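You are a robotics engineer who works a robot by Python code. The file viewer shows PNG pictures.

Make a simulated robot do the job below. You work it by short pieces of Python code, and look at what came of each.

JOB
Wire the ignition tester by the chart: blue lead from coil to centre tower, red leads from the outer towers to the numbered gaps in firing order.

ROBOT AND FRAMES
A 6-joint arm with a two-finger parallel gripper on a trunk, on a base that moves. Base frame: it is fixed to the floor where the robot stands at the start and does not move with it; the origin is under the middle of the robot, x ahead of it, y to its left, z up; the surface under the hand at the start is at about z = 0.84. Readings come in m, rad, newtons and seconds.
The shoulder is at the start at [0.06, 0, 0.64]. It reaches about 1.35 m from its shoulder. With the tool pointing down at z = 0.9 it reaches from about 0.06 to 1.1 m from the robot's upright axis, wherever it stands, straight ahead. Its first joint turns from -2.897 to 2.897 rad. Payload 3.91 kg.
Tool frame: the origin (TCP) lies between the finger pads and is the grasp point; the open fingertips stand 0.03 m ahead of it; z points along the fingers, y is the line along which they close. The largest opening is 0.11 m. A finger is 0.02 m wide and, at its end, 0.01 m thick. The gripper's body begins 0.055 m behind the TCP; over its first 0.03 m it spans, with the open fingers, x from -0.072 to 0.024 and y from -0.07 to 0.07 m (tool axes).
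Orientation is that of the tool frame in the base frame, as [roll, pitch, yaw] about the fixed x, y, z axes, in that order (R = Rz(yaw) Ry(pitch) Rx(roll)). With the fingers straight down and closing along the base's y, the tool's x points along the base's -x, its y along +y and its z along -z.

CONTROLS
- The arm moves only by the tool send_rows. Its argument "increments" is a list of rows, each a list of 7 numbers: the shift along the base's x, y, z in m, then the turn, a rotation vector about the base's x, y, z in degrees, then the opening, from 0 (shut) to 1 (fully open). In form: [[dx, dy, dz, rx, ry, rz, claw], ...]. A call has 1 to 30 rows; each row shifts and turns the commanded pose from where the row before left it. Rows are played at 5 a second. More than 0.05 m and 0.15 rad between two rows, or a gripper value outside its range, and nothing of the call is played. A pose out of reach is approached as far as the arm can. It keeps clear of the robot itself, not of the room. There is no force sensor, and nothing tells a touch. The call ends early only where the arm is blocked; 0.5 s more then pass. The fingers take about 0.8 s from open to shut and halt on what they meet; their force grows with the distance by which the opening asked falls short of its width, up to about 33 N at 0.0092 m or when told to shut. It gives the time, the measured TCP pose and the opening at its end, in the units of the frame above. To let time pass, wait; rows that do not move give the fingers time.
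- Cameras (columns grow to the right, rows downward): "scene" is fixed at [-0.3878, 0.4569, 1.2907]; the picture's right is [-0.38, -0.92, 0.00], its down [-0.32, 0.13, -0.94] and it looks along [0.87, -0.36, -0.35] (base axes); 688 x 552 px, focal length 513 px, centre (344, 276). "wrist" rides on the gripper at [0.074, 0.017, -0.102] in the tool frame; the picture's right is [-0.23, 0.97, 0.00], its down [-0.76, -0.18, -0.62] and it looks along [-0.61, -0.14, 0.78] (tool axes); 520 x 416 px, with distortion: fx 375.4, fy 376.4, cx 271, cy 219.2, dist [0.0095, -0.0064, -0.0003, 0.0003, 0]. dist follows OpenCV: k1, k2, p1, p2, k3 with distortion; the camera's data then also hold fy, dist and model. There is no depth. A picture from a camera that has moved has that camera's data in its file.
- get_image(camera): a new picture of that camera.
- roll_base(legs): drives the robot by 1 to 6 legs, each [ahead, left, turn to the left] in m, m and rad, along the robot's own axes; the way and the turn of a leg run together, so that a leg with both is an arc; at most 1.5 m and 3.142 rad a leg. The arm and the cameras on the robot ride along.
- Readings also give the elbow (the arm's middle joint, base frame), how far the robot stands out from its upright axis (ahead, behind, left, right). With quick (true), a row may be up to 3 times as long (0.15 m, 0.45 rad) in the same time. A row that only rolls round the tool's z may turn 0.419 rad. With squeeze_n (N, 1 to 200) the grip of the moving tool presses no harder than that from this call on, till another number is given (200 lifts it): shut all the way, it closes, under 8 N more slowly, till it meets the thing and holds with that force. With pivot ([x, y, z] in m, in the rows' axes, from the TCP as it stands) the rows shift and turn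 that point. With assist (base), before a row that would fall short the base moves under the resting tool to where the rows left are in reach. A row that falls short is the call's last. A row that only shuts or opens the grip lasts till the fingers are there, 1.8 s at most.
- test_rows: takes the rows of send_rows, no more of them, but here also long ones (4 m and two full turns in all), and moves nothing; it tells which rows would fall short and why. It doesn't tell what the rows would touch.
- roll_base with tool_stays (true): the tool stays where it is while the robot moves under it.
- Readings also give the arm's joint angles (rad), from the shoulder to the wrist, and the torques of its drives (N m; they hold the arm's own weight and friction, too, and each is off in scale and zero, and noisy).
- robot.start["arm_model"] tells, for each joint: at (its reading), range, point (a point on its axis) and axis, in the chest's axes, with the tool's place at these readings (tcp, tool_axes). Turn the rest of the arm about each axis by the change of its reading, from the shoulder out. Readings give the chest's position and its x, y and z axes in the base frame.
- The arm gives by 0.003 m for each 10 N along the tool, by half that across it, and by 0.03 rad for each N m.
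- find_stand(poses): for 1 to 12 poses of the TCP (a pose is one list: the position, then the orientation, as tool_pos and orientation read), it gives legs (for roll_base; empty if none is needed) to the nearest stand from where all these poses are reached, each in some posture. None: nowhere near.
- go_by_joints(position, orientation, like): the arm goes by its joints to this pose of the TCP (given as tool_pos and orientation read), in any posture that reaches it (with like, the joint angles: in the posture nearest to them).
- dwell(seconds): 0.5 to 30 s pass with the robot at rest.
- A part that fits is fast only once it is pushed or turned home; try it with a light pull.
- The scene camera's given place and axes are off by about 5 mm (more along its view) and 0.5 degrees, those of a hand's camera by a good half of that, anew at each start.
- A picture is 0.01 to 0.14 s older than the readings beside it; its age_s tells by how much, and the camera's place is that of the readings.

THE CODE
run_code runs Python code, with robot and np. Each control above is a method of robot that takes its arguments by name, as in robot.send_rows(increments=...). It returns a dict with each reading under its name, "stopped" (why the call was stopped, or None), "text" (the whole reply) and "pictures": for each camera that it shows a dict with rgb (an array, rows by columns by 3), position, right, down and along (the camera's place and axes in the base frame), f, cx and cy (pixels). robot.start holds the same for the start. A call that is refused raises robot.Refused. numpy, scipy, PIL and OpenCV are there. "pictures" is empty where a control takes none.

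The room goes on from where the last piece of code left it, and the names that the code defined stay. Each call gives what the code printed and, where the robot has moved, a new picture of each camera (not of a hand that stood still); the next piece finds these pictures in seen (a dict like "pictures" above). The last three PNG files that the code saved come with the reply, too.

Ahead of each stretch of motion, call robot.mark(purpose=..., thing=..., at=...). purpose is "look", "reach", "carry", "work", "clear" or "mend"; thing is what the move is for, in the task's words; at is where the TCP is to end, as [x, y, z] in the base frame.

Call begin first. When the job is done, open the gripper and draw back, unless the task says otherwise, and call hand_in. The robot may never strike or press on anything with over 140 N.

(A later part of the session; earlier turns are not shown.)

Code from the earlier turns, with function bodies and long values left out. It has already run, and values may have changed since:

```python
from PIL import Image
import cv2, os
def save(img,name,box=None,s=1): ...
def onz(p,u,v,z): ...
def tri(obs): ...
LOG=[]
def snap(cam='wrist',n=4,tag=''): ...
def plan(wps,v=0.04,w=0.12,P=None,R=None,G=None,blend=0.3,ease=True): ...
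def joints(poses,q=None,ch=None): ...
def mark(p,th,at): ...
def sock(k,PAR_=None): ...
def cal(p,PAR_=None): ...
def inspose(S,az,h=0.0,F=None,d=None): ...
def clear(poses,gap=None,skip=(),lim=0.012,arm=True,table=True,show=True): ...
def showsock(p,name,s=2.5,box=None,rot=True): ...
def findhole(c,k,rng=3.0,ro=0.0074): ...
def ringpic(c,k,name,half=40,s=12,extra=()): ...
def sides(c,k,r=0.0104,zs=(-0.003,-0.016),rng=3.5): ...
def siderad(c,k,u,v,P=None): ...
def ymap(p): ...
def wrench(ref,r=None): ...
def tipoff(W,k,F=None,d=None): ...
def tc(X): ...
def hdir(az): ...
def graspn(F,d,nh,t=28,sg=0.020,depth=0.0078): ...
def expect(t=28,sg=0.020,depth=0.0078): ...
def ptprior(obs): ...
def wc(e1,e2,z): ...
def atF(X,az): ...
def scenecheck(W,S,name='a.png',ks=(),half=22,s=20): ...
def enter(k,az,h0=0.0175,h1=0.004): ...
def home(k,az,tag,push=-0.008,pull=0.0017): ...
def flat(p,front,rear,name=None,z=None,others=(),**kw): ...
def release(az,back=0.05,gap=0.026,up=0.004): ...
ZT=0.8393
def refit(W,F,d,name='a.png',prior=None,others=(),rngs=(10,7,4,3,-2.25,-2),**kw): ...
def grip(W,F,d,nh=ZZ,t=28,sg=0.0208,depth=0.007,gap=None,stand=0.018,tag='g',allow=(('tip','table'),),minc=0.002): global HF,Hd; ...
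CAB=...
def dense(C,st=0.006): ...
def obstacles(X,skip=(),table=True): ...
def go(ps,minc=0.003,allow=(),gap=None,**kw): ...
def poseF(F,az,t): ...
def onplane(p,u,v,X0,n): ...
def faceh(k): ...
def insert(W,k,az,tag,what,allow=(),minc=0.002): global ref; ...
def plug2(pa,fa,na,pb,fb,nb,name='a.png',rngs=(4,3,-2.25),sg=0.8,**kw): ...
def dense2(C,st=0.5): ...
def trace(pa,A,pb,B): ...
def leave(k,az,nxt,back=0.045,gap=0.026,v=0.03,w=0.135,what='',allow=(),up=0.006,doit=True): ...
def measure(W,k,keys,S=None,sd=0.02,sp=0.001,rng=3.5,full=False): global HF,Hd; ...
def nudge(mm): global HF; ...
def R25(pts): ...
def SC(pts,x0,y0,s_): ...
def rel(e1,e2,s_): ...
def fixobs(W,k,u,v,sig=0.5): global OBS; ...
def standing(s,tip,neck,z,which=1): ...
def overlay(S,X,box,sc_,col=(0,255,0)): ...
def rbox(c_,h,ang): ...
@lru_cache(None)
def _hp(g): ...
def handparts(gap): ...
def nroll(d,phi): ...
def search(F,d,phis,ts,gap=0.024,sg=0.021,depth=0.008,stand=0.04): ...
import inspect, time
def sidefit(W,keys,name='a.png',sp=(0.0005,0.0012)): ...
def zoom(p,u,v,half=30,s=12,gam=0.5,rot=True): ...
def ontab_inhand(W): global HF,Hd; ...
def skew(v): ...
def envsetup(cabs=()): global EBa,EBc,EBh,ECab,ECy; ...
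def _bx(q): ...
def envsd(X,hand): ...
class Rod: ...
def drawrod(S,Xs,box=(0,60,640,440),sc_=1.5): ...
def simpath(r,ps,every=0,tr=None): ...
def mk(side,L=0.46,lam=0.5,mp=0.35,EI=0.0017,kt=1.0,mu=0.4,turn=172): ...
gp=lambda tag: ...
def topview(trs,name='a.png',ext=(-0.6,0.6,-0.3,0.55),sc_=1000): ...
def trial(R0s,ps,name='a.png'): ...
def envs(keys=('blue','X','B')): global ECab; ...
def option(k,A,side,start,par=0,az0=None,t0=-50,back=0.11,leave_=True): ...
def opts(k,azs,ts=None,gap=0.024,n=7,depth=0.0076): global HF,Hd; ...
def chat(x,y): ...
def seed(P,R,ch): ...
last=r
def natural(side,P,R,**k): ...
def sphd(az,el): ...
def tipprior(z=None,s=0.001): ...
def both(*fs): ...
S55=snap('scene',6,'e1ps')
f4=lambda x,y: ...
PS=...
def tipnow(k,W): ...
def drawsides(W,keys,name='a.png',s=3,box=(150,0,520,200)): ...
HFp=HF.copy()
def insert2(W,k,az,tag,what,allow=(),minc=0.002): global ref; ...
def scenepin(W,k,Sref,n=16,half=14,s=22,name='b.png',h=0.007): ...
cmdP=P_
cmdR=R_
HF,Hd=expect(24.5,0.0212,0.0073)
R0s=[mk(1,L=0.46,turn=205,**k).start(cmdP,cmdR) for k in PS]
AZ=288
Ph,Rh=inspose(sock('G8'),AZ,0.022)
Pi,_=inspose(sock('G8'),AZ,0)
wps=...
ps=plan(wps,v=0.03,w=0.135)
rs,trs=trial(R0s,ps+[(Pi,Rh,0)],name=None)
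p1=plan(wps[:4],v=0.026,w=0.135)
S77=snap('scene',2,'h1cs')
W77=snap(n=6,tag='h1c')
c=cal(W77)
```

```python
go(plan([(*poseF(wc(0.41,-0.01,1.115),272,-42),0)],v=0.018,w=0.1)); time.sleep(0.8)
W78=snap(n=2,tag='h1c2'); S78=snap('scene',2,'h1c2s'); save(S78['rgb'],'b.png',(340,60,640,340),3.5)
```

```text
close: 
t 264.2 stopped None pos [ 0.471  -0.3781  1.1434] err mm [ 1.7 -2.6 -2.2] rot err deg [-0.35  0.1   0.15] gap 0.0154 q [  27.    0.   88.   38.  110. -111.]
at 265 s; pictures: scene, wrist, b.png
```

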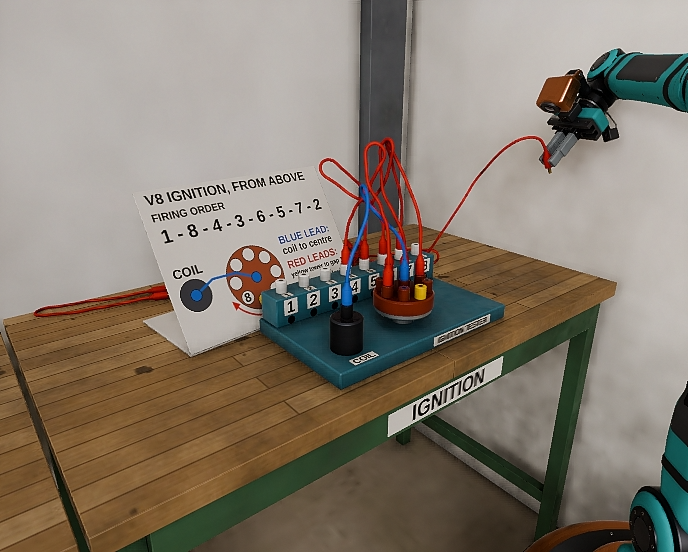

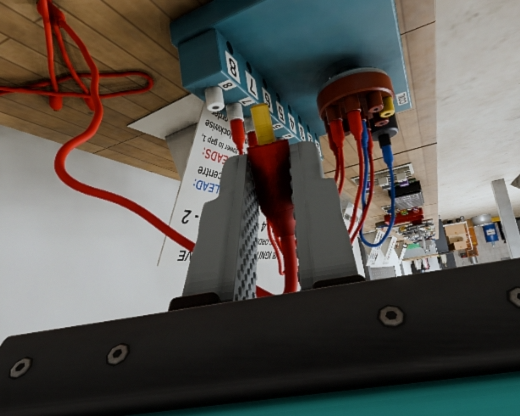

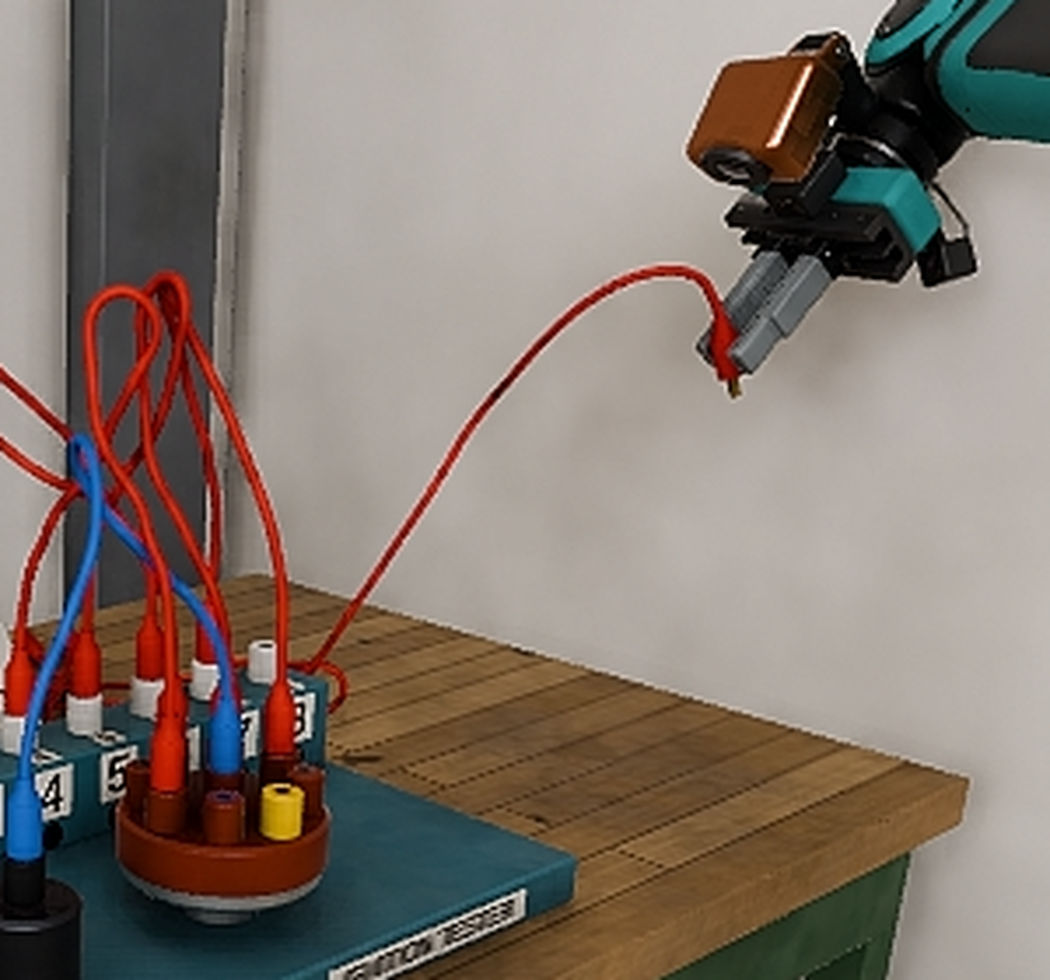

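```python
W78=snap(n=8,tag='h1c3'); S78=snap('scene',8,'h1c3s')
a=np.ascontiguousarray(cv2.resize(W78['rgb'][0:130,0:160],None,fx=5,fy=5,interpolation=cv2.INTER_CUBIC)[::-1,::-1]); a=(255*(a/255.)**0.7).astype(np.uint8)
b=zoom(S78,428,252,half=25,s=13,gam=0.8,rot=False)
Image.fromarray(np.hstack([a,b])).save('a.png')
c=cal(W78)
for uv in((50,5),(55,20),(62,25)): print(uv,[tc(onz(c,*uv,z)).tolist() for z in(0.85,0.88)])
print(np.round(last['joint torques'],1),np.round(LOG[-2]['joint torques'],1))
```

```text
(50, 5) [[0.303, 0.246, -0.101], [0.326, 0.217, -0.071]]
(55, 20) [[0.287, 0.26, -0.101], [0.311, 0.23, -0.071]]
(62, 25) [[0.278, 0.261, -0.101], [0.303, 0.231, -0.071]]
[  1.3 -25.1  -1.8 -21.4   1.1   0.4   0.3] [  1.  -34.9  -1.6 -20.7   1.    0.3   0.3]
at 265 s; pictures: a.png
```

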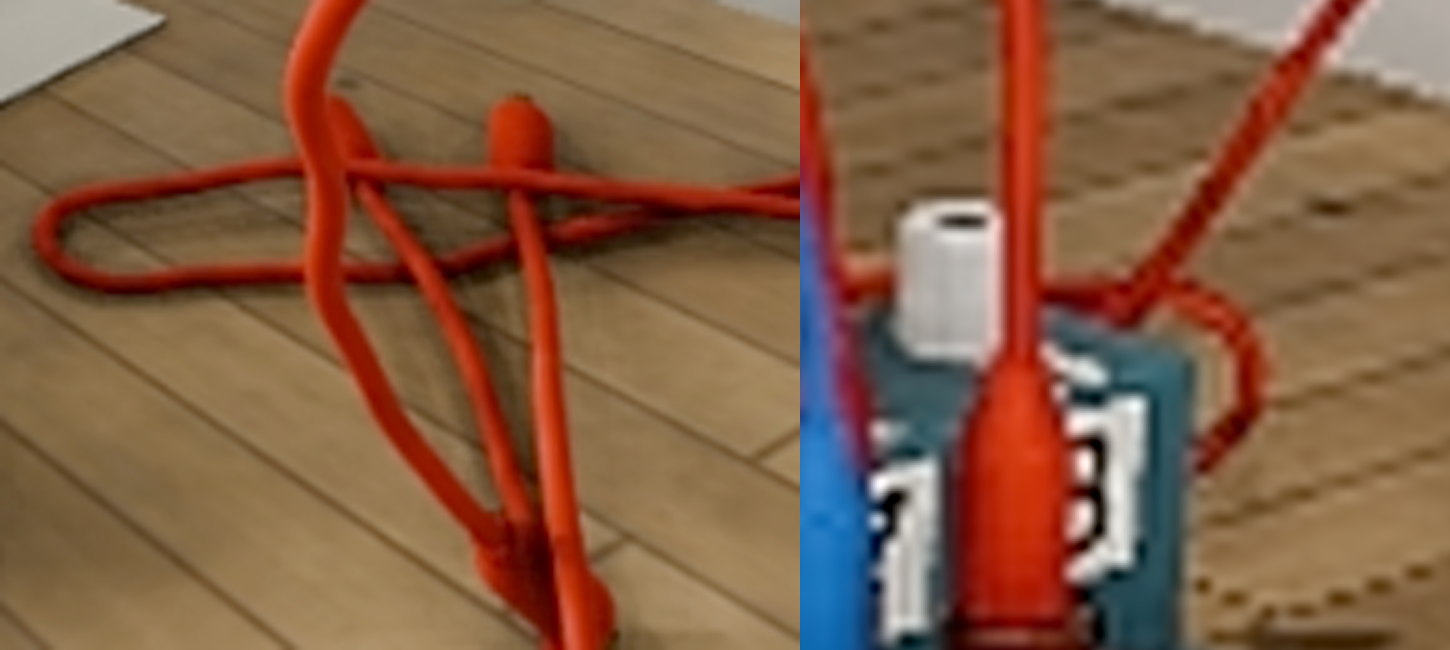

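```python
p=plan([(*poseF(wc(0.405,-0.105,1.085),262,-44),0)],v=0.016,w=0.1); print(np.degrees(joints(p))[-1].round(0)); go(p); time.sleep(1.0)
W79=snap(n=2,tag='h1c4'); S79=snap('scene',2,'h1c4s'); save(S79['rgb'],'b.png',(360,80,688,340),3.5)
```

```text
[  35.   -9.  100.   40.  107. -112.]
close: 
t 267.1 stopped None pos [ 0.3735 -0.3996  1.1143] err mm [-0.8 -1.7 -0.8] rot err deg [-0.16  0.05  0.05] gap 0.0154 q [  36.   -9.  100.   40.  107. -112.]
at 268 s; pictures: scene, wrist, b.png
```

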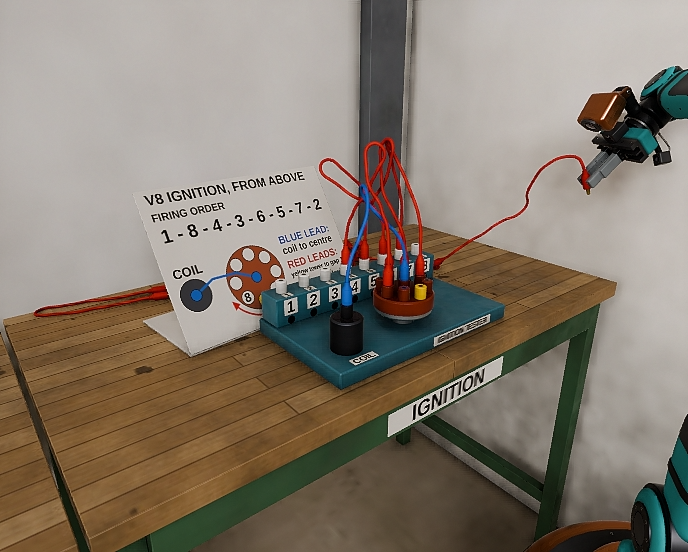

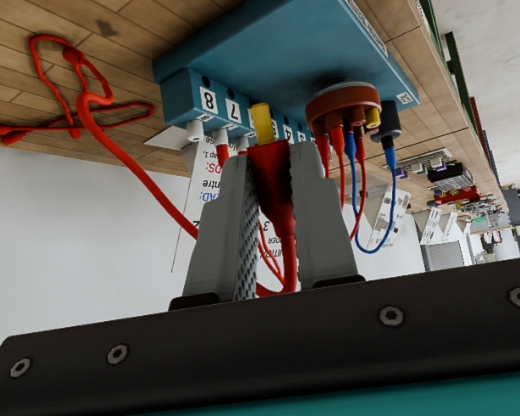

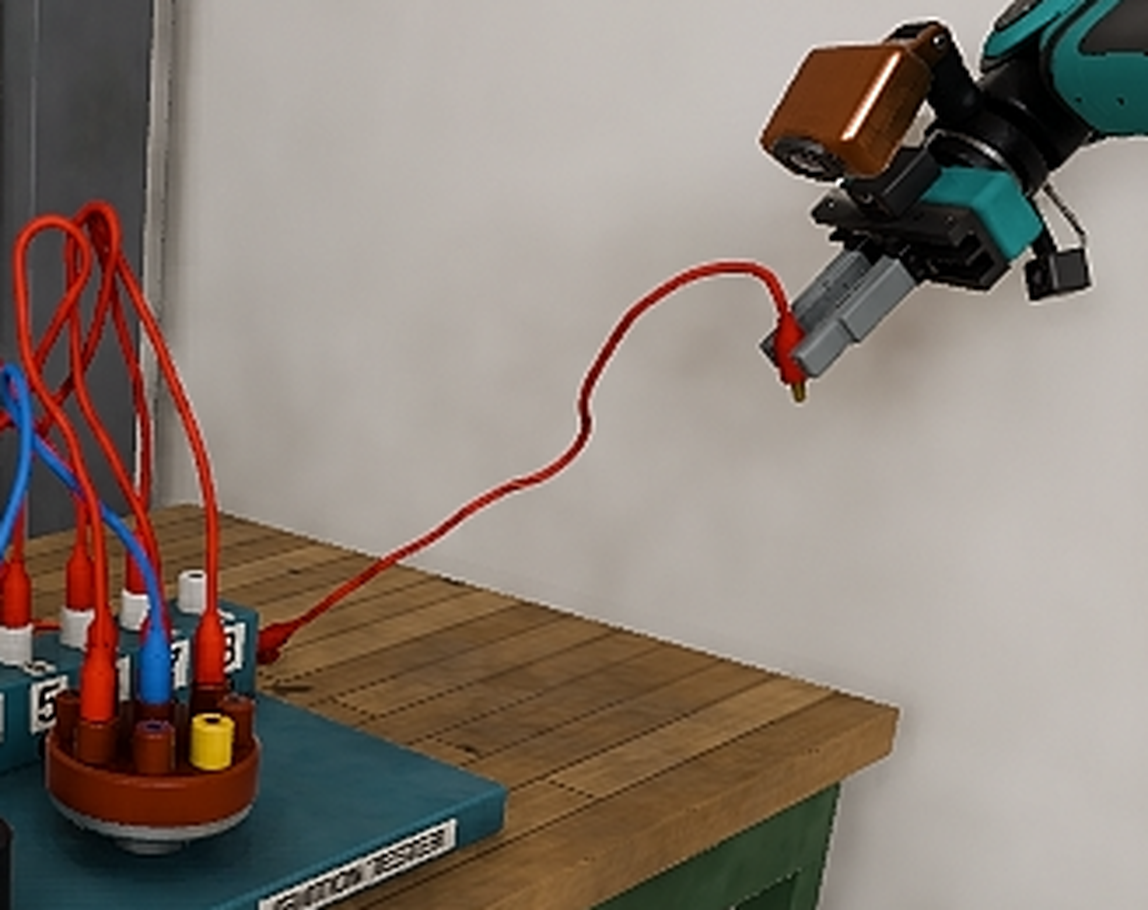

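```python
W79=snap(n=8,tag='h1c5')
a=np.ascontiguousarray(cv2.resize(W79['rgb'][15:160,0:170],None,fx=7,fy=7,interpolation=cv2.INTER_CUBIC)[::-1,::-1]); a=(255*(a/255.)**0.8).astype(np.uint8)
Image.fromarray(a).save('a.png')
c=cal(W79)
for uv in((68,52),(78,60),(35,38),(50,38)): print(uv,[tc(onz(c,*uv,z)).tolist() for z in(0.845,0.865)])
print(tc(tri([(c,78,60),(cal(S79),443.5,260)])[0]))
```

```text
(68, 52) [[0.295, 0.21, -0.106], [0.311, 0.183, -0.086]]
(78, 60) [[0.278, 0.217, -0.106], [0.296, 0.19, -0.086]]
(35, 38) [[0.331, 0.209, -0.106], [0.345, 0.182, -0.086]]
(50, 38) [[0.32, 0.198, -0.106], [0.335, 0.172, -0.086]]
[ 0.307  0.171 -0.075]
at 272 s; pictures: a.png
```

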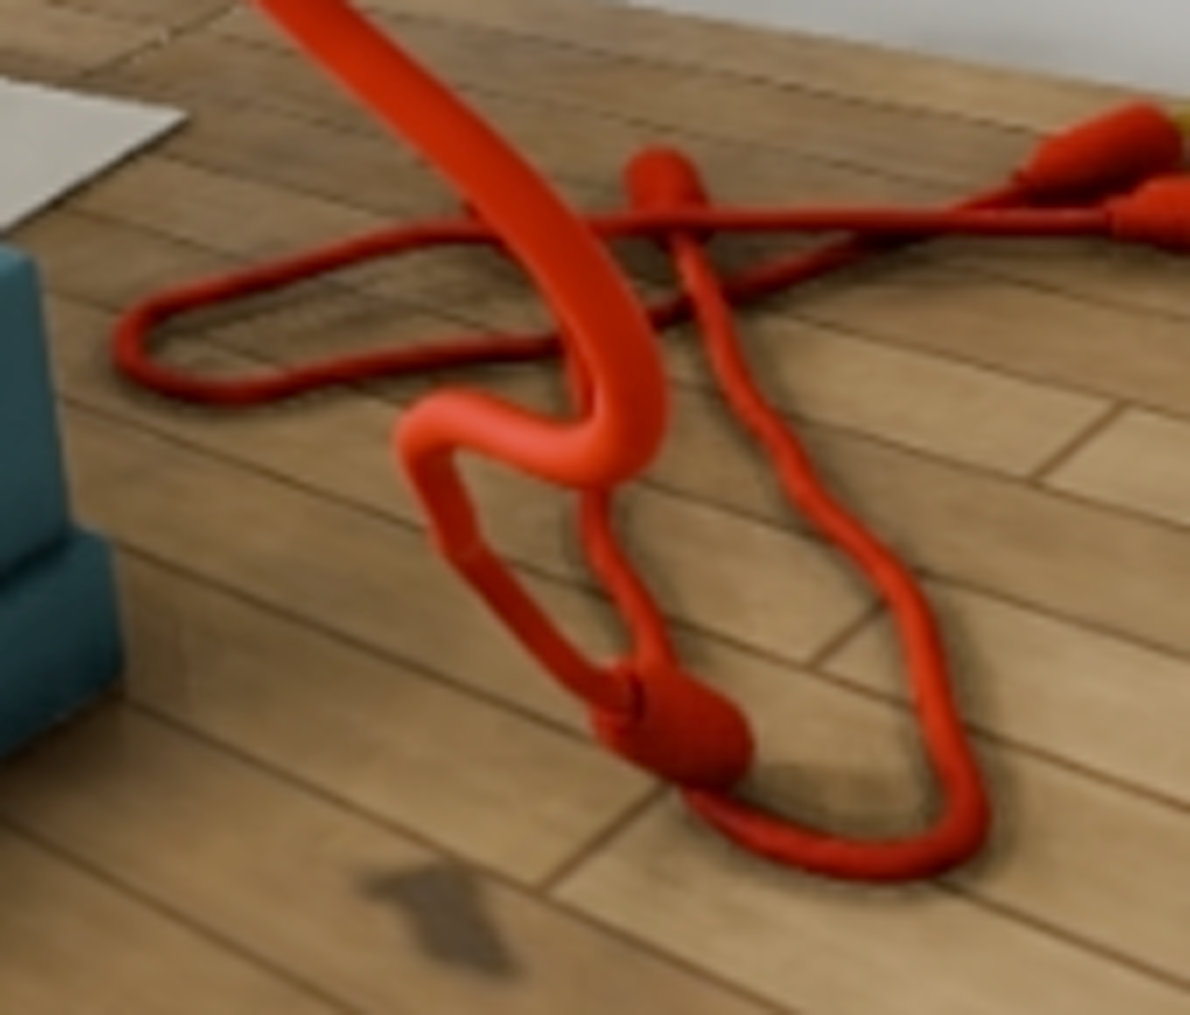

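```python
def pinned(side,tip,P,R,**k):
    """model lead whose free tip rests at 'tip'"""
    r=mk(side,**k); r.Fd=(HF.copy(),Hd.copy()); mu=r.mu; r.mu=3.0; r.fl=1e-4
    r.base(P+[0,0,0.25],R); r.relax(200,mx=0.012); sh=(tip-r.X[-1]); sh[2]=ZT+0.004-r.X[-1][2]
    r.base(P+[0,0,0.25]+sh,R); r.prev=None; r.relax(10); r.moveto(r.hand[0]-[0,0,0.08],R); r.moveto(P,R); r.settle(4); r.mu=mu; r.fl=6e-4; return r
R0s=[pinned(1,wc(0.31,0.215,ZT),cmdP,cmdR,L=0.46,turn=205,**k) for k in PS]
for r in R0s: r.say('now')
Image.fromarray(drawrod(S79,[r.X for r in R0s],box=(400,100,688,320),sc_=3)).save('b.png')
w3=[(*poseF(wc(0.41,0.05,1.13),274,-44),0),(*poseF(wc(0.41,0.09,1.165),276,-44),0),(*poseF(wc(0.42,0.06,1.13),277,-46),0),(*poseF(wc(0.42,0.05,1.03),278,-50),0)]
ps=plan(w3,v=0.022,w=0.1); print(len(ps),np.degrees(joints(ps))[:,4].max())
for r in R0s: r.mu=1.0
rs,trs=trial(R0s,ps,name=None); print([tc(X[-1]).tolist() for X in trs[0]])
```

```text
now free plug [ 0.303 -0.024 -0.097] az 327 el -79 apex [ 0.347 -0.077  0.198]
now free plug [ 0.317  0.027 -0.098] az 352 el -69 apex [ 0.349 -0.073  0.195]
now free plug [ 0.313  0.049 -0.098] az 359 el -69 apex [ 0.351 -0.07   0.196]
18 114.31876645402433
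 free plug [ 0.306  0.058 -0.097] az 313 el -80 apex [0.347 0.054 0.157]
 free plug [ 0.317  0.057 -0.098] az 310 el -77 apex [0.346 0.053 0.155]
 free plug [ 0.308  0.058 -0.098] az 313 el -79 apex [0.347 0.054 0.157]
[[0.305, -0.023, -0.108], [0.299, -0.054, -0.108], [0.295, -0.044, -0.108], [0.294, -0.03, -0.103], [0.294, -0.013, -0.097], [0.294, 0.004, -0.091], [0.295, 0.02, -0.085], [0.295, 0.038, -0.079], [0.295, 0.055, -0.072], [0.295, 0.069, -0.06], [0.295, 0.084, -0.046], [0.297, 0.086, -0.045], [0.302, 0.078, -0.058], [0.305, 0.067, -0.074], [0.306, 0.063, -0.093], [0.307, 0.06, -0.108], [0.307, 0.059, -0.108], [0.307, 0.059, -0.108], [0.307, 0.059, -0.108], [0.307, 0.059, -0.108]]
at 272 s; pictures: b.png
```

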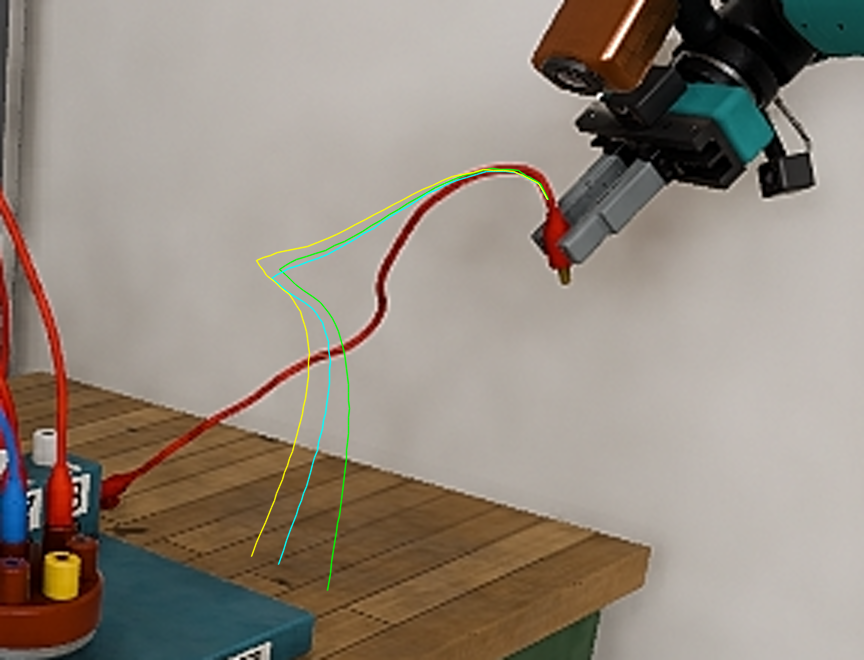

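```python
mark('mend','free plug hooked on another lead',poseF(wc(0.42,0.06,1.035),277,-50)[0])
w3=[(*poseF(wc(0.405,0.11,1.085),275,-44),0),(*poseF(wc(0.405,0.125,1.135),276,-44),0),(*poseF(wc(0.415,0.08,1.125),276,-45),0),(*poseF(wc(0.42,0.06,1.035),277,-50),0)]
ps=plan(w3,v=0.022,w=0.1); print(len(ps),np.degrees(joints(ps))[:,4].max()); go(ps); time.sleep(0.8)
W80=snap(n=2,tag='h1c6'); S80=snap('scene',2,'h1c6s'); save(S80['rgb'],'b.png',(360,80,688,340),3.5)
```

```text
20 111.70382949424668
close: 
t 276.8 stopped None pos [ 0.5411 -0.3699  1.0618] err mm [ 0.2 -0.2 -1.7] rot err deg [ 0.11 -0.27 -0.36] gap 0.0154 q [  25.    8.   90.   44.  108. -117.]
at 277 s; pictures: scene, wrist, b.png
```

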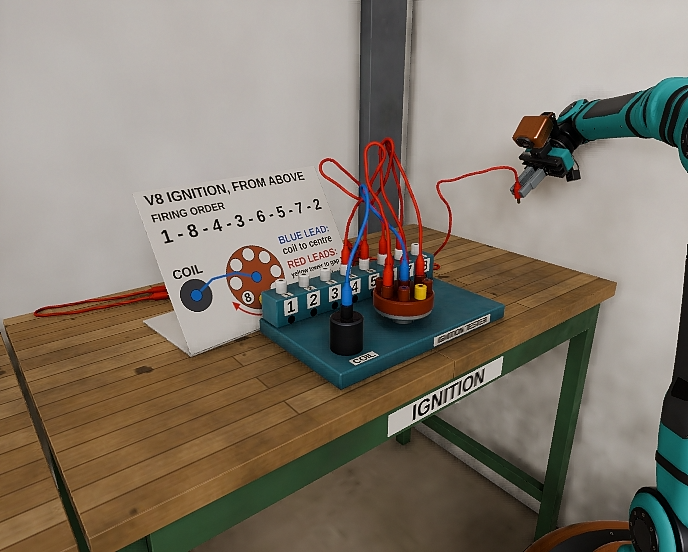

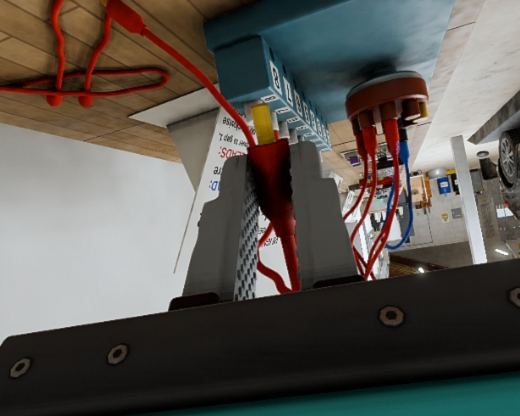

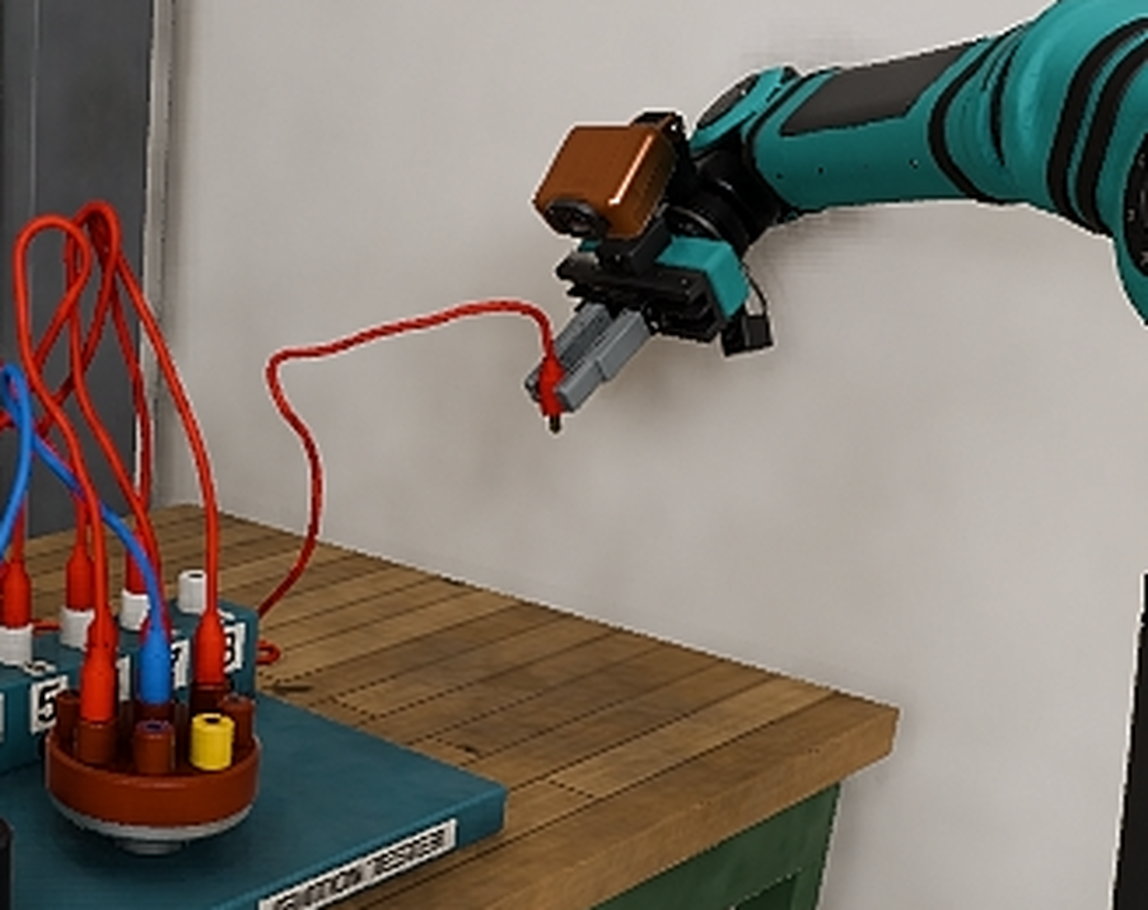

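```python
w3=[(*poseF(wc(0.41,0.17,1.12),276,-40),0),(*poseF(wc(0.40,0.20,1.205),276,-34),0)]
ps=plan(w3,v=0.026,w=0.1); print(len(ps),np.degrees(joints(ps))[:,4].max()); go(ps); time.sleep(0.5)
W81=snap(n=1,tag='h1c7'); S81=snap('scene',1,'h1c7s'); save(S81['rgb'],'b.png',(360,20,620,300),3.5)
```

```text
11 117.05965135013365
close: 
Traceback (most recent call last):
  File "code180", line 2, in <module>
    ps=plan(w3,v=0.026,w=0.1); print(len(ps),np.degrees(joints(ps))[:,4].max()); go(ps); time.sleep(0.5)
                                                                                 ~~^^^^
  File "code55", line 14, in go
    return run(ps,**kw)
  File "code5", line 52, in run
    assert (Q>RNG[:,0]).all() and (Q<RNG[:,1]).all(),('limits',np.degrees(Q).round(0))
           ^^^^^^^^^^^^^^^^^^^^^^^^^^^^^^^^^^^^^^^^^
AssertionError: ('limits', array([[  24.,    8.,   88.,   43.,  108., -116.],
       [  22.,    9.,   85.,   43.,  108., -113.],
       [  21.,   11.,   81.,   42.,  108., -111.],
       [  20.,   12.,   78.,   41.,  108., -109.],
       [  18.,   13.,   74.,   40.,  108., -107.],
       [  17.,   15.,   70.,   40.,  109., -104.],
       [  16.,   16.,   66.,   39.,  110., -102.],
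       [  15.,   17.,   61.,   38.,  112., -100.],
       [  14.,   19.,   57.,   37.,  114.,  -98.],
       [  13.,   20.,   51.,   37.,  116.,  -95.],
       [  13.,   21.,   49.,   36.,  117.,  -94.]]))
at 277 s; pictures: none, as the robot has not moved
```

```python
w3=[(*poseF(wc(0.41,0.16,1.12),271,-42),0),(*poseF(wc(0.40,0.185,1.205),265,-38),0)]
ps=plan(w3,v=0.026,w=0.1); print(len(ps),np.degrees(joints(ps))[:,4].max()); go(ps); time.sleep(0.5)
W81=snap(n=1,tag='h1c7'); S81=snap('scene',1,'h1c7s'); save(S81['rgb'],'b.png',(360,20,620,300),3.5)
```

```text
10 109.26579187527086
close: 
t 279.6 stopped None pos [ 0.653  -0.309   1.2345] err mm [ 0.5  0.5 -1.9] rot err deg [-0.26 -0.23 -0.14] gap 0.0154 q [ 15.  16.  57.  40. 109. -87.]
at 280 s; pictures: scene, wrist, b.png
```

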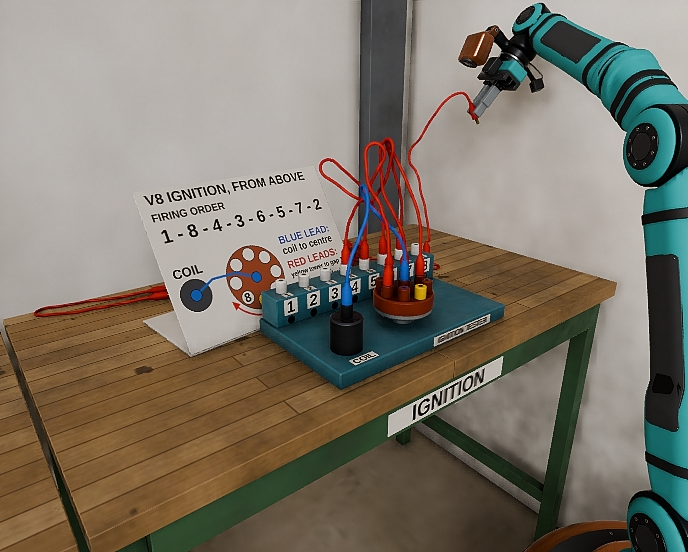

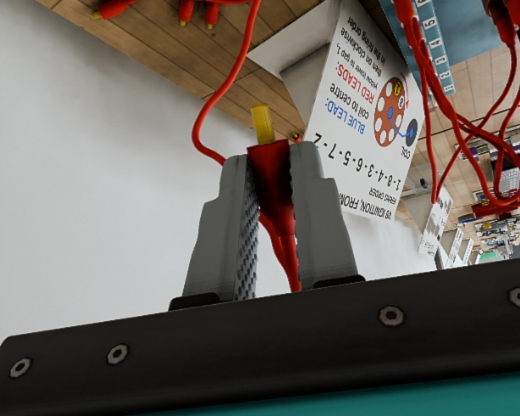

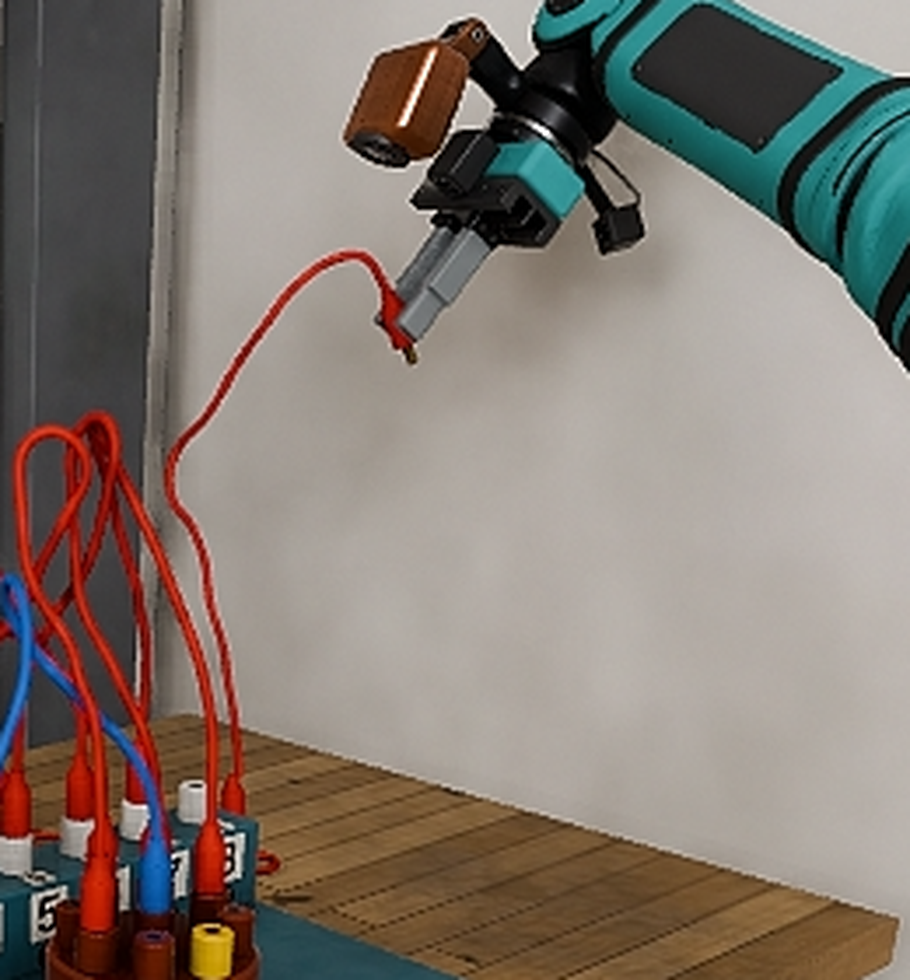

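```python
ims=[robot.get_image(camera='scene')['pictures']['scene']['rgb'][200:290,400:460] for i in range(6)]
Image.fromarray(np.hstack([cv2.resize(i,None,fx=3.5,fy=3.5,interpolation=cv2.INTER_CUBIC) for i in ims])).save('a.png')
sc=cal(S81)
for z in(0.89,0.9,0.91,0.92,0.93): print(z,tc(onz(sc,426.6,241.5,z)))
Rn=[]
for k in(dict(lam=0.5,mp=0.35,EI=0.0024),dict(lam=0.5,mp=0.35,EI=0.0016),dict(lam=0.2,mp=0.48,EI=0.0016),dict(lam=0.2,mp=0.48,EI=0.0021,kt=0.5)):
    r=mk(1,L=0.468,turn=205,mu=0.8,**k); r.Fd=(HF.copy(),Hd.copy()); r.base(cmdP+[0,0,0.1],cmdR); r.relax(300,mx=0.012); r.moveto(cmdP,cmdR); r.say(); Rn.append(r)
Image.fromarray(drawrod(S81,[r.X for r in Rn],box=(380,60,520,290),sc_=4)).save('b.png')
```

```text
0.89 [ 0.349  0.266 -0.061]
0.9 [ 0.324  0.244 -0.051]
0.91 [ 0.3    0.222 -0.041]
0.92 [ 0.276  0.2   -0.031]
0.93 [ 0.251  0.178 -0.021]
 free plug [ 0.285  0.22  -0.007] az 290 el -83 apex [0.352 0.202 0.311]
 free plug [ 0.291  0.205 -0.072] az 244 el -86 apex [0.349 0.202 0.305]
 free plug [ 0.286  0.209 -0.081] az 234 el -87 apex [0.349 0.202 0.305]
 free plug [ 0.28   0.227 -0.048] az 304 el -87 apex [0.351 0.203 0.309]
at 282 s; pictures: a.png, b.png
```

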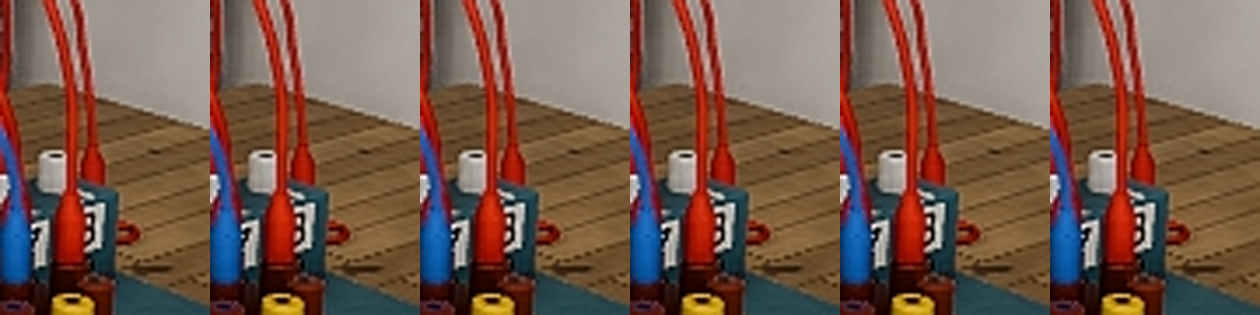

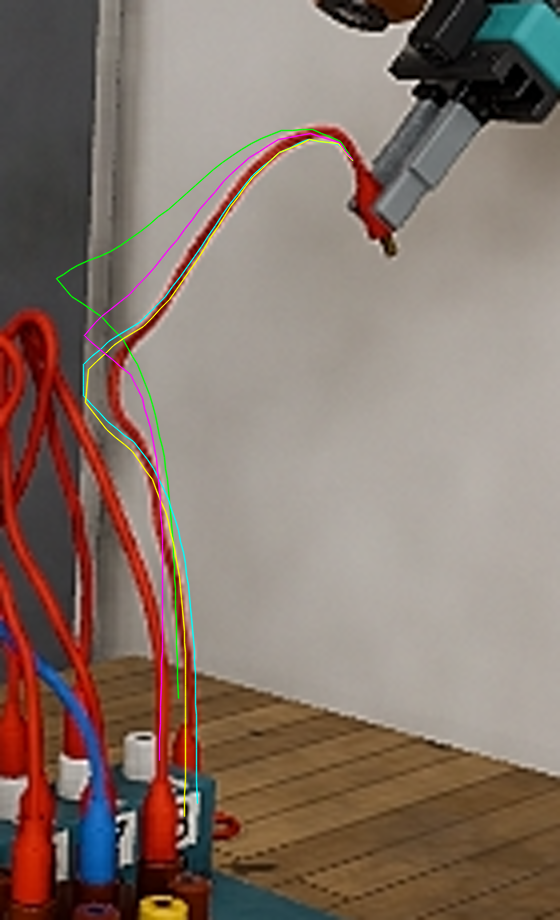

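```python
PS=[dict(lam=0.45,mp=0.37,EI=0.0016,mu=0.2),dict(lam=0.45,mp=0.37,EI=0.0016,mu=0.5),dict(lam=0.45,mp=0.37,EI=0.0018,mu=0.9)]
def hanging(side,**k):
    r=mk(side,**k); r.Fd=(HF.copy(),Hd.copy()); r.base(cmdP+[0,0,0.1],cmdR); r.relax(300,mx=0.012); r.moveto(cmdP,cmdR); return r
R0s=[hanging(1,L=0.468,turn=205,**k) for k in PS]
AZ=288; Ph,Rh=inspose(sock('G8'),AZ,0.022); Pi,_=inspose(sock('G8'),AZ,0)
wps=[(*poseF(wc(0.41,0.06,1.2),266,-40),0),(*poseF(wc(0.40,0.04,1.12),272,-45),0),(*poseF(wc(0.34,0.06,1.03),281,-54),0),(*poseF(wc(0.25,0.105,0.992),AZ,-63),0),(Ph+[0,0,0.012],Rh,0)]
ps=plan(wps,v=0.022,w=0.1)+[(Ph+[0,0,0.006],Rh,0),(Ph,Rh,0)]; print(len(ps)); clear(ps+[(Pi,Rh,0.24)],lim=0.02); print(np.degrees(joints(ps))[:,4].max())
rs,trs=trial(R0s,ps+[(Pi,Rh,0)],name='a.png')
```

```text
27
close: tip-G8 3.8@27
110.86053405804091
 free plug [ 0.265  0.064 -0.099] az 318 el -59 apex [ 0.191 -0.019  0.138]
 free plug [ 0.28   0.065 -0.1  ] az 315 el -58 apex [ 0.202 -0.018  0.135]
 free plug [ 0.28   0.059 -0.099] az 313 el -68 apex [ 0.238 -0.02   0.151]
at 282 s; pictures: a.png
```

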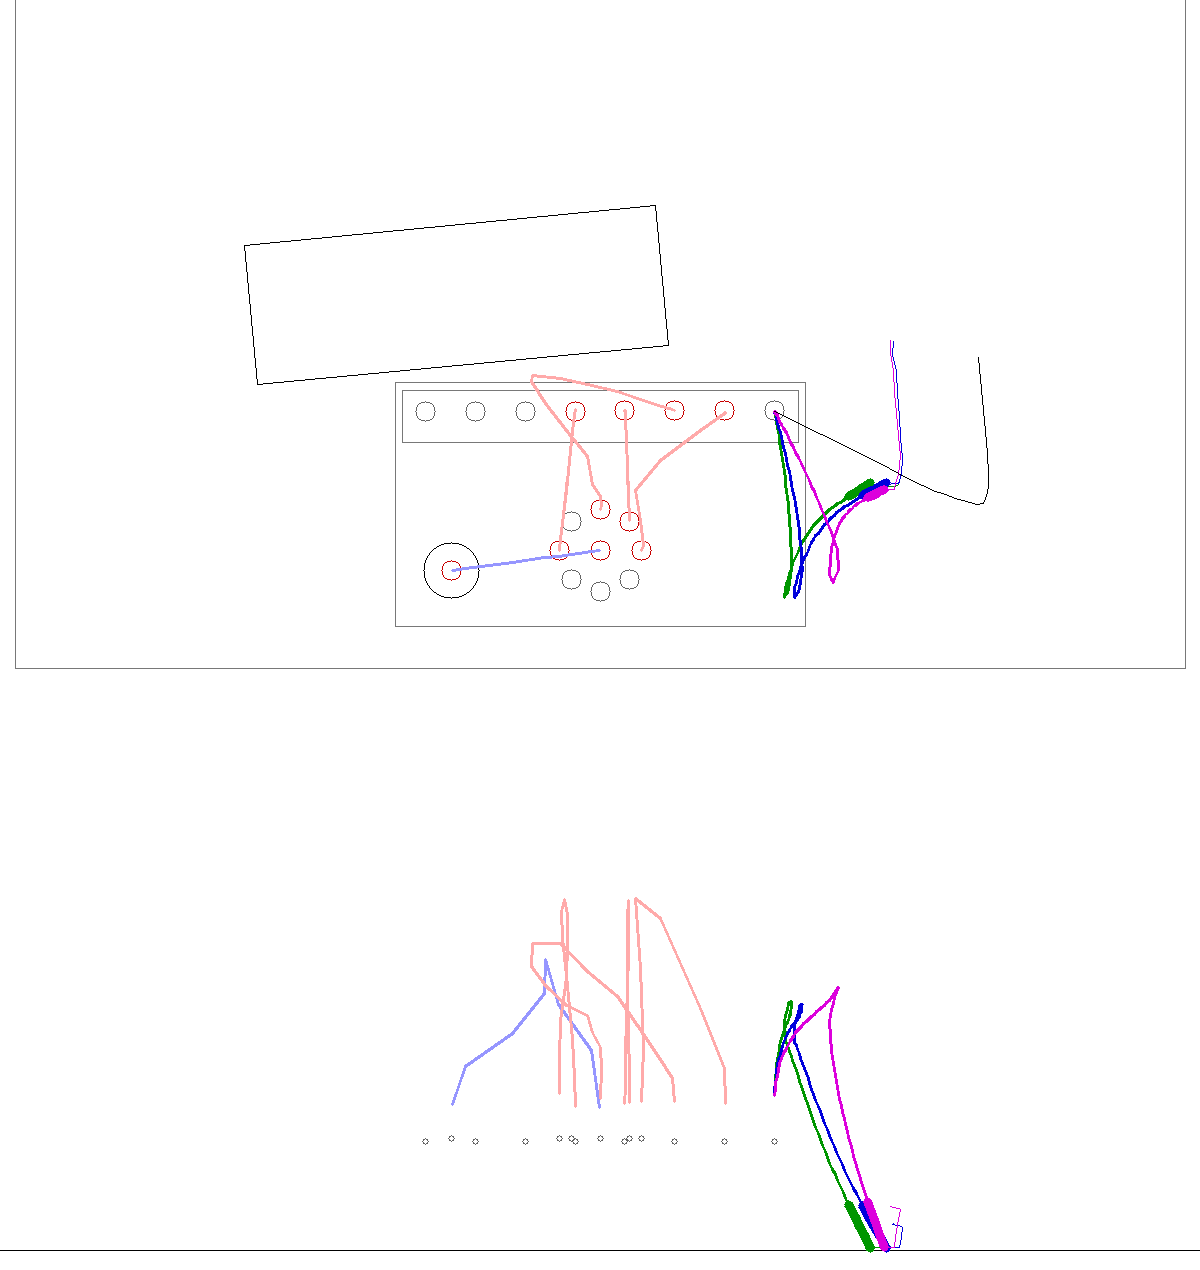

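```python
AZ=283; Ph,Rh=inspose(sock('G8'),AZ,0.023); Pi,_=inspose(sock('G8'),AZ,0)
wps=[(*poseF(wc(0.41,0.06,1.208),266,-40),0),(*poseF(wc(0.405,0.035,1.12),272,-45),0),(*poseF(wc(0.34,0.06,1.03),279,-54),0),(*poseF(wc(0.25,0.105,0.992),AZ,-63),0),(Ph+[0,0,0.012],Rh,0)]
ps=plan(wps,v=0.022,w=0.1)+[(Ph+[0,0,0.006],Rh,0),(Ph,Rh,0)]
mark('carry','red lead to gap 8',Pi); go(ps); time.sleep(0.4)
def hover(tag,k,keys,sd=0.02,sp=0.0015,rng=3,box=(300,110,600,350)):
    global HFp
    W=snap(tag=tag); print('prior',HF,Hd); HFp=HF.copy()
    measure(W,k,keys,None,sd=sd,sp=sp,rng=rng)
    A=np.array(Image.open('a.png')); B=np.array(Image.open('b.png'))
    S=scenepin(W,k,S55 if k[0]=='G' else None,n=12,half=14,s=12,name='c.png'); Cc=np.array(Image.open('c.png'))
    out=np.zeros((280+700,1400,3),np.uint8); out[:280,:A.shape[1]]=A[:280]; out[280:,:700]=B[:,:700]; out[280:280+Cc.shape[0],700:700+Cc.shape[1]]=Cc
    s_=cv2.resize(S['rgb'][box[1]:box[3],box[0]:box[2]],None,fx=1.5,fy=1.5,interpolation=cv2.INTER_CUBIC); out[620:620+s_.shape[0],700:700+s_.shape[1]]=s_[:360]
    import os; os.remove('a.png'); os.remove('b.png'); Image.fromarray(out).save('c.png'); return W,S
W82,S82=hover('g8h','G8',['G8'])
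```

```text
close: 
t 288.2 stopped None pos [ 0.5535 -0.1185  0.9933] err mm [ 0.7 -0.9 -0.8] rot err deg [-0.34 -0.21 -0.15] gap 0.0154 q [   5.    7.  103.   61.   97. -116.]
prior [ 0.011  -0.0002  0.0312] [ 0.9101 -0.003   0.4143]
G8 [ 0.5 -0.1] 0.49; 
wrist g8h G8(-0.0,0.0)
c_g8h [-0.0001  0.      0.     -0.     -0.0002 -0.0001] +- [0.2 0.2 0.4 1.1 1.1 1.2]
plug F [ 0.5479 -0.0968  0.9702] d [ 0.0002 -0.005  -1.    ] az -87.6 el -89.7 n 111 rms 0.16 {}
in hand F [0.0112 0.0001 0.0306] d [0.9098 0.     0.415 ] angle 24.5 tip [0.0248 0.0001 0.0368]
G8 tip - hole mm [ 0.4 -2.6  7.2] face z 22.1 axis [ 0.    -0.005 -1.   ]
pred pin mid, tip, hole [[416.73, 237.29], [416.57, 240.72], [415.49, 244.02]] px/mm 0.45
cols [412 413 414 415 416 417 418 419 420 421 422]
235 [76 78 80 54 58 64 43 48 82 77 58] [40 46 56 68 78 83 68 75 98 90 62]
236 [ 65  66  67  61  39 101  37  63  83  78  54] [ 38  40  44  54  53  76  54  88 100  94  68]
237 [67 68 70 60 48 89 38 59 83 75 53] [ 38  38  39  48  58  73  53  84 100  93  70]
238 [66 63 65 48 67 88 48 61 83 74 63] [ 36  36  38  49  66  75  64  86 100  92  68]
239 [51 45 53 48 77 82 56 64 84 74 58] [35 35 38 50 68 76 73 89 99 90 66]
240 [66 66 68 62 91 84 60 50 83 70 62] [34 35 38 48 60 68 72 74 96 86 62]
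hole [415.55 244.04]
at 288 s; pictures: scene, wrist, c.png
```

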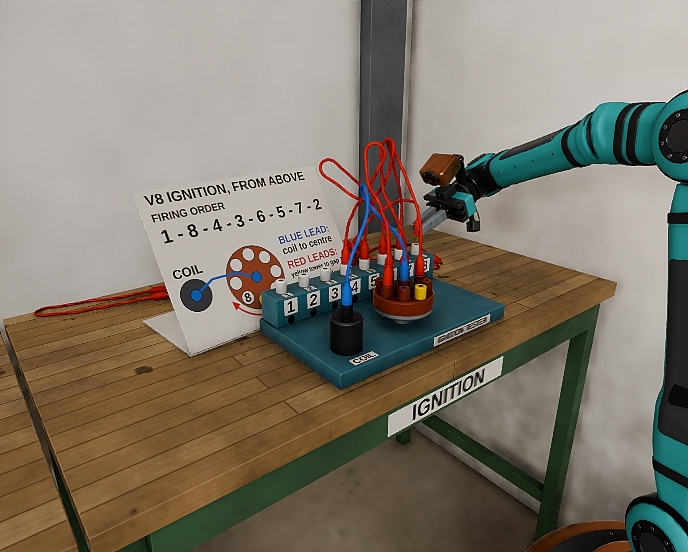

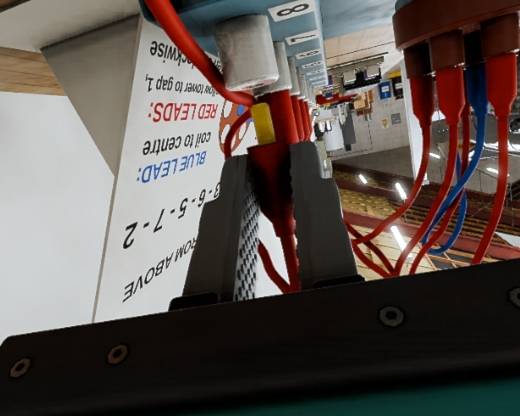

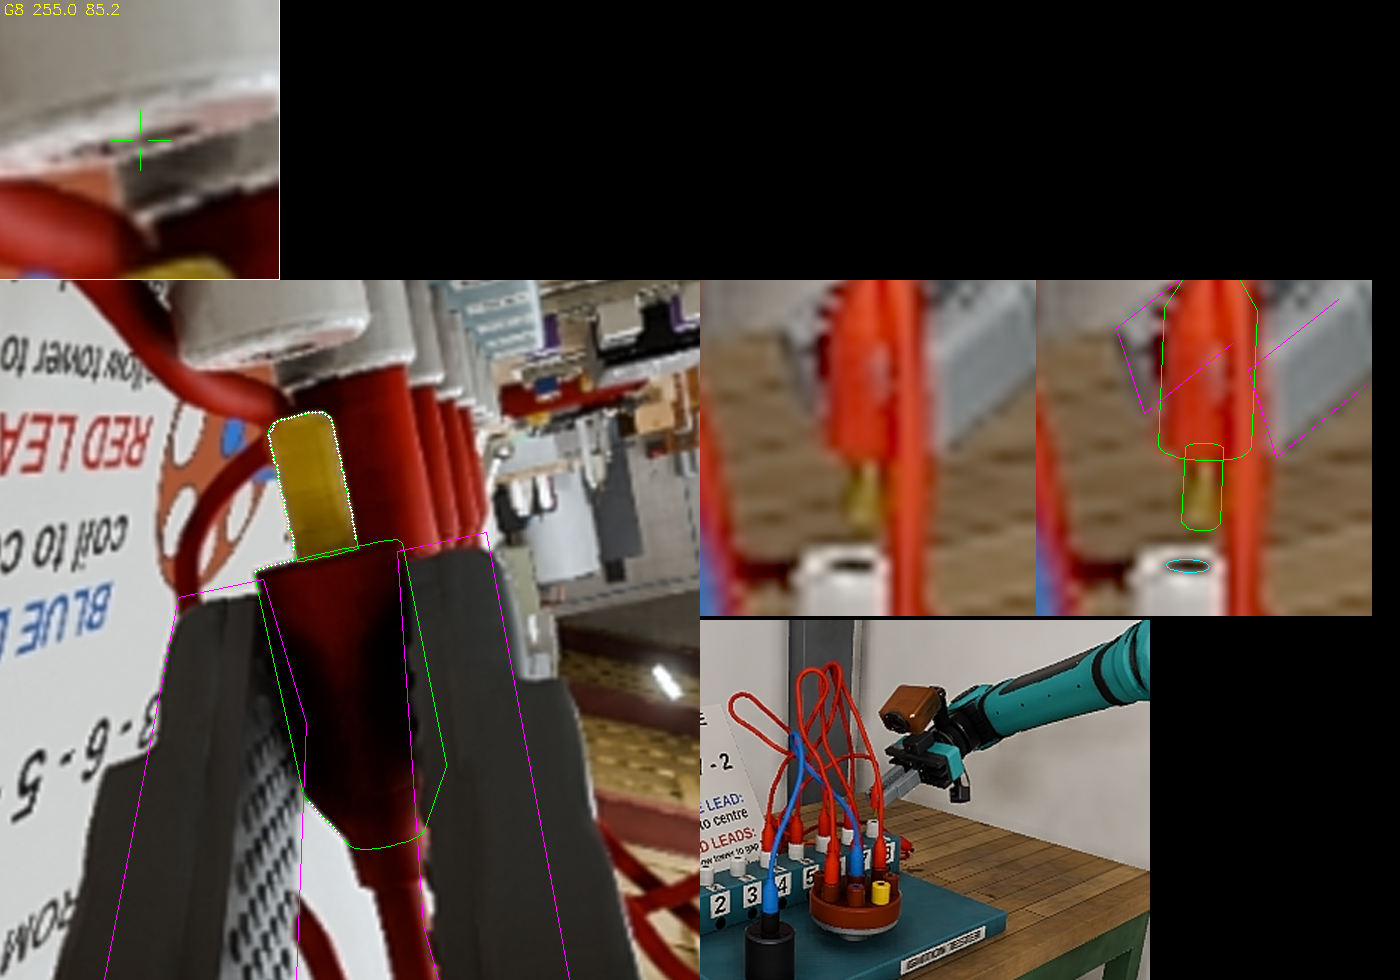

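```python
save(S82['rgb'],'a.png',(330,160,480,300),8)
a=np.ascontiguousarray(cv2.resize(W82['rgb'][0:320,90:520],None,fx=2.6,fy=2.6,interpolation=cv2.INTER_CUBIC)[::-1,::-1]); Image.fromarray(a).save('b.png')
```

```text
at 288 s; pictures: a.png, b.png
```

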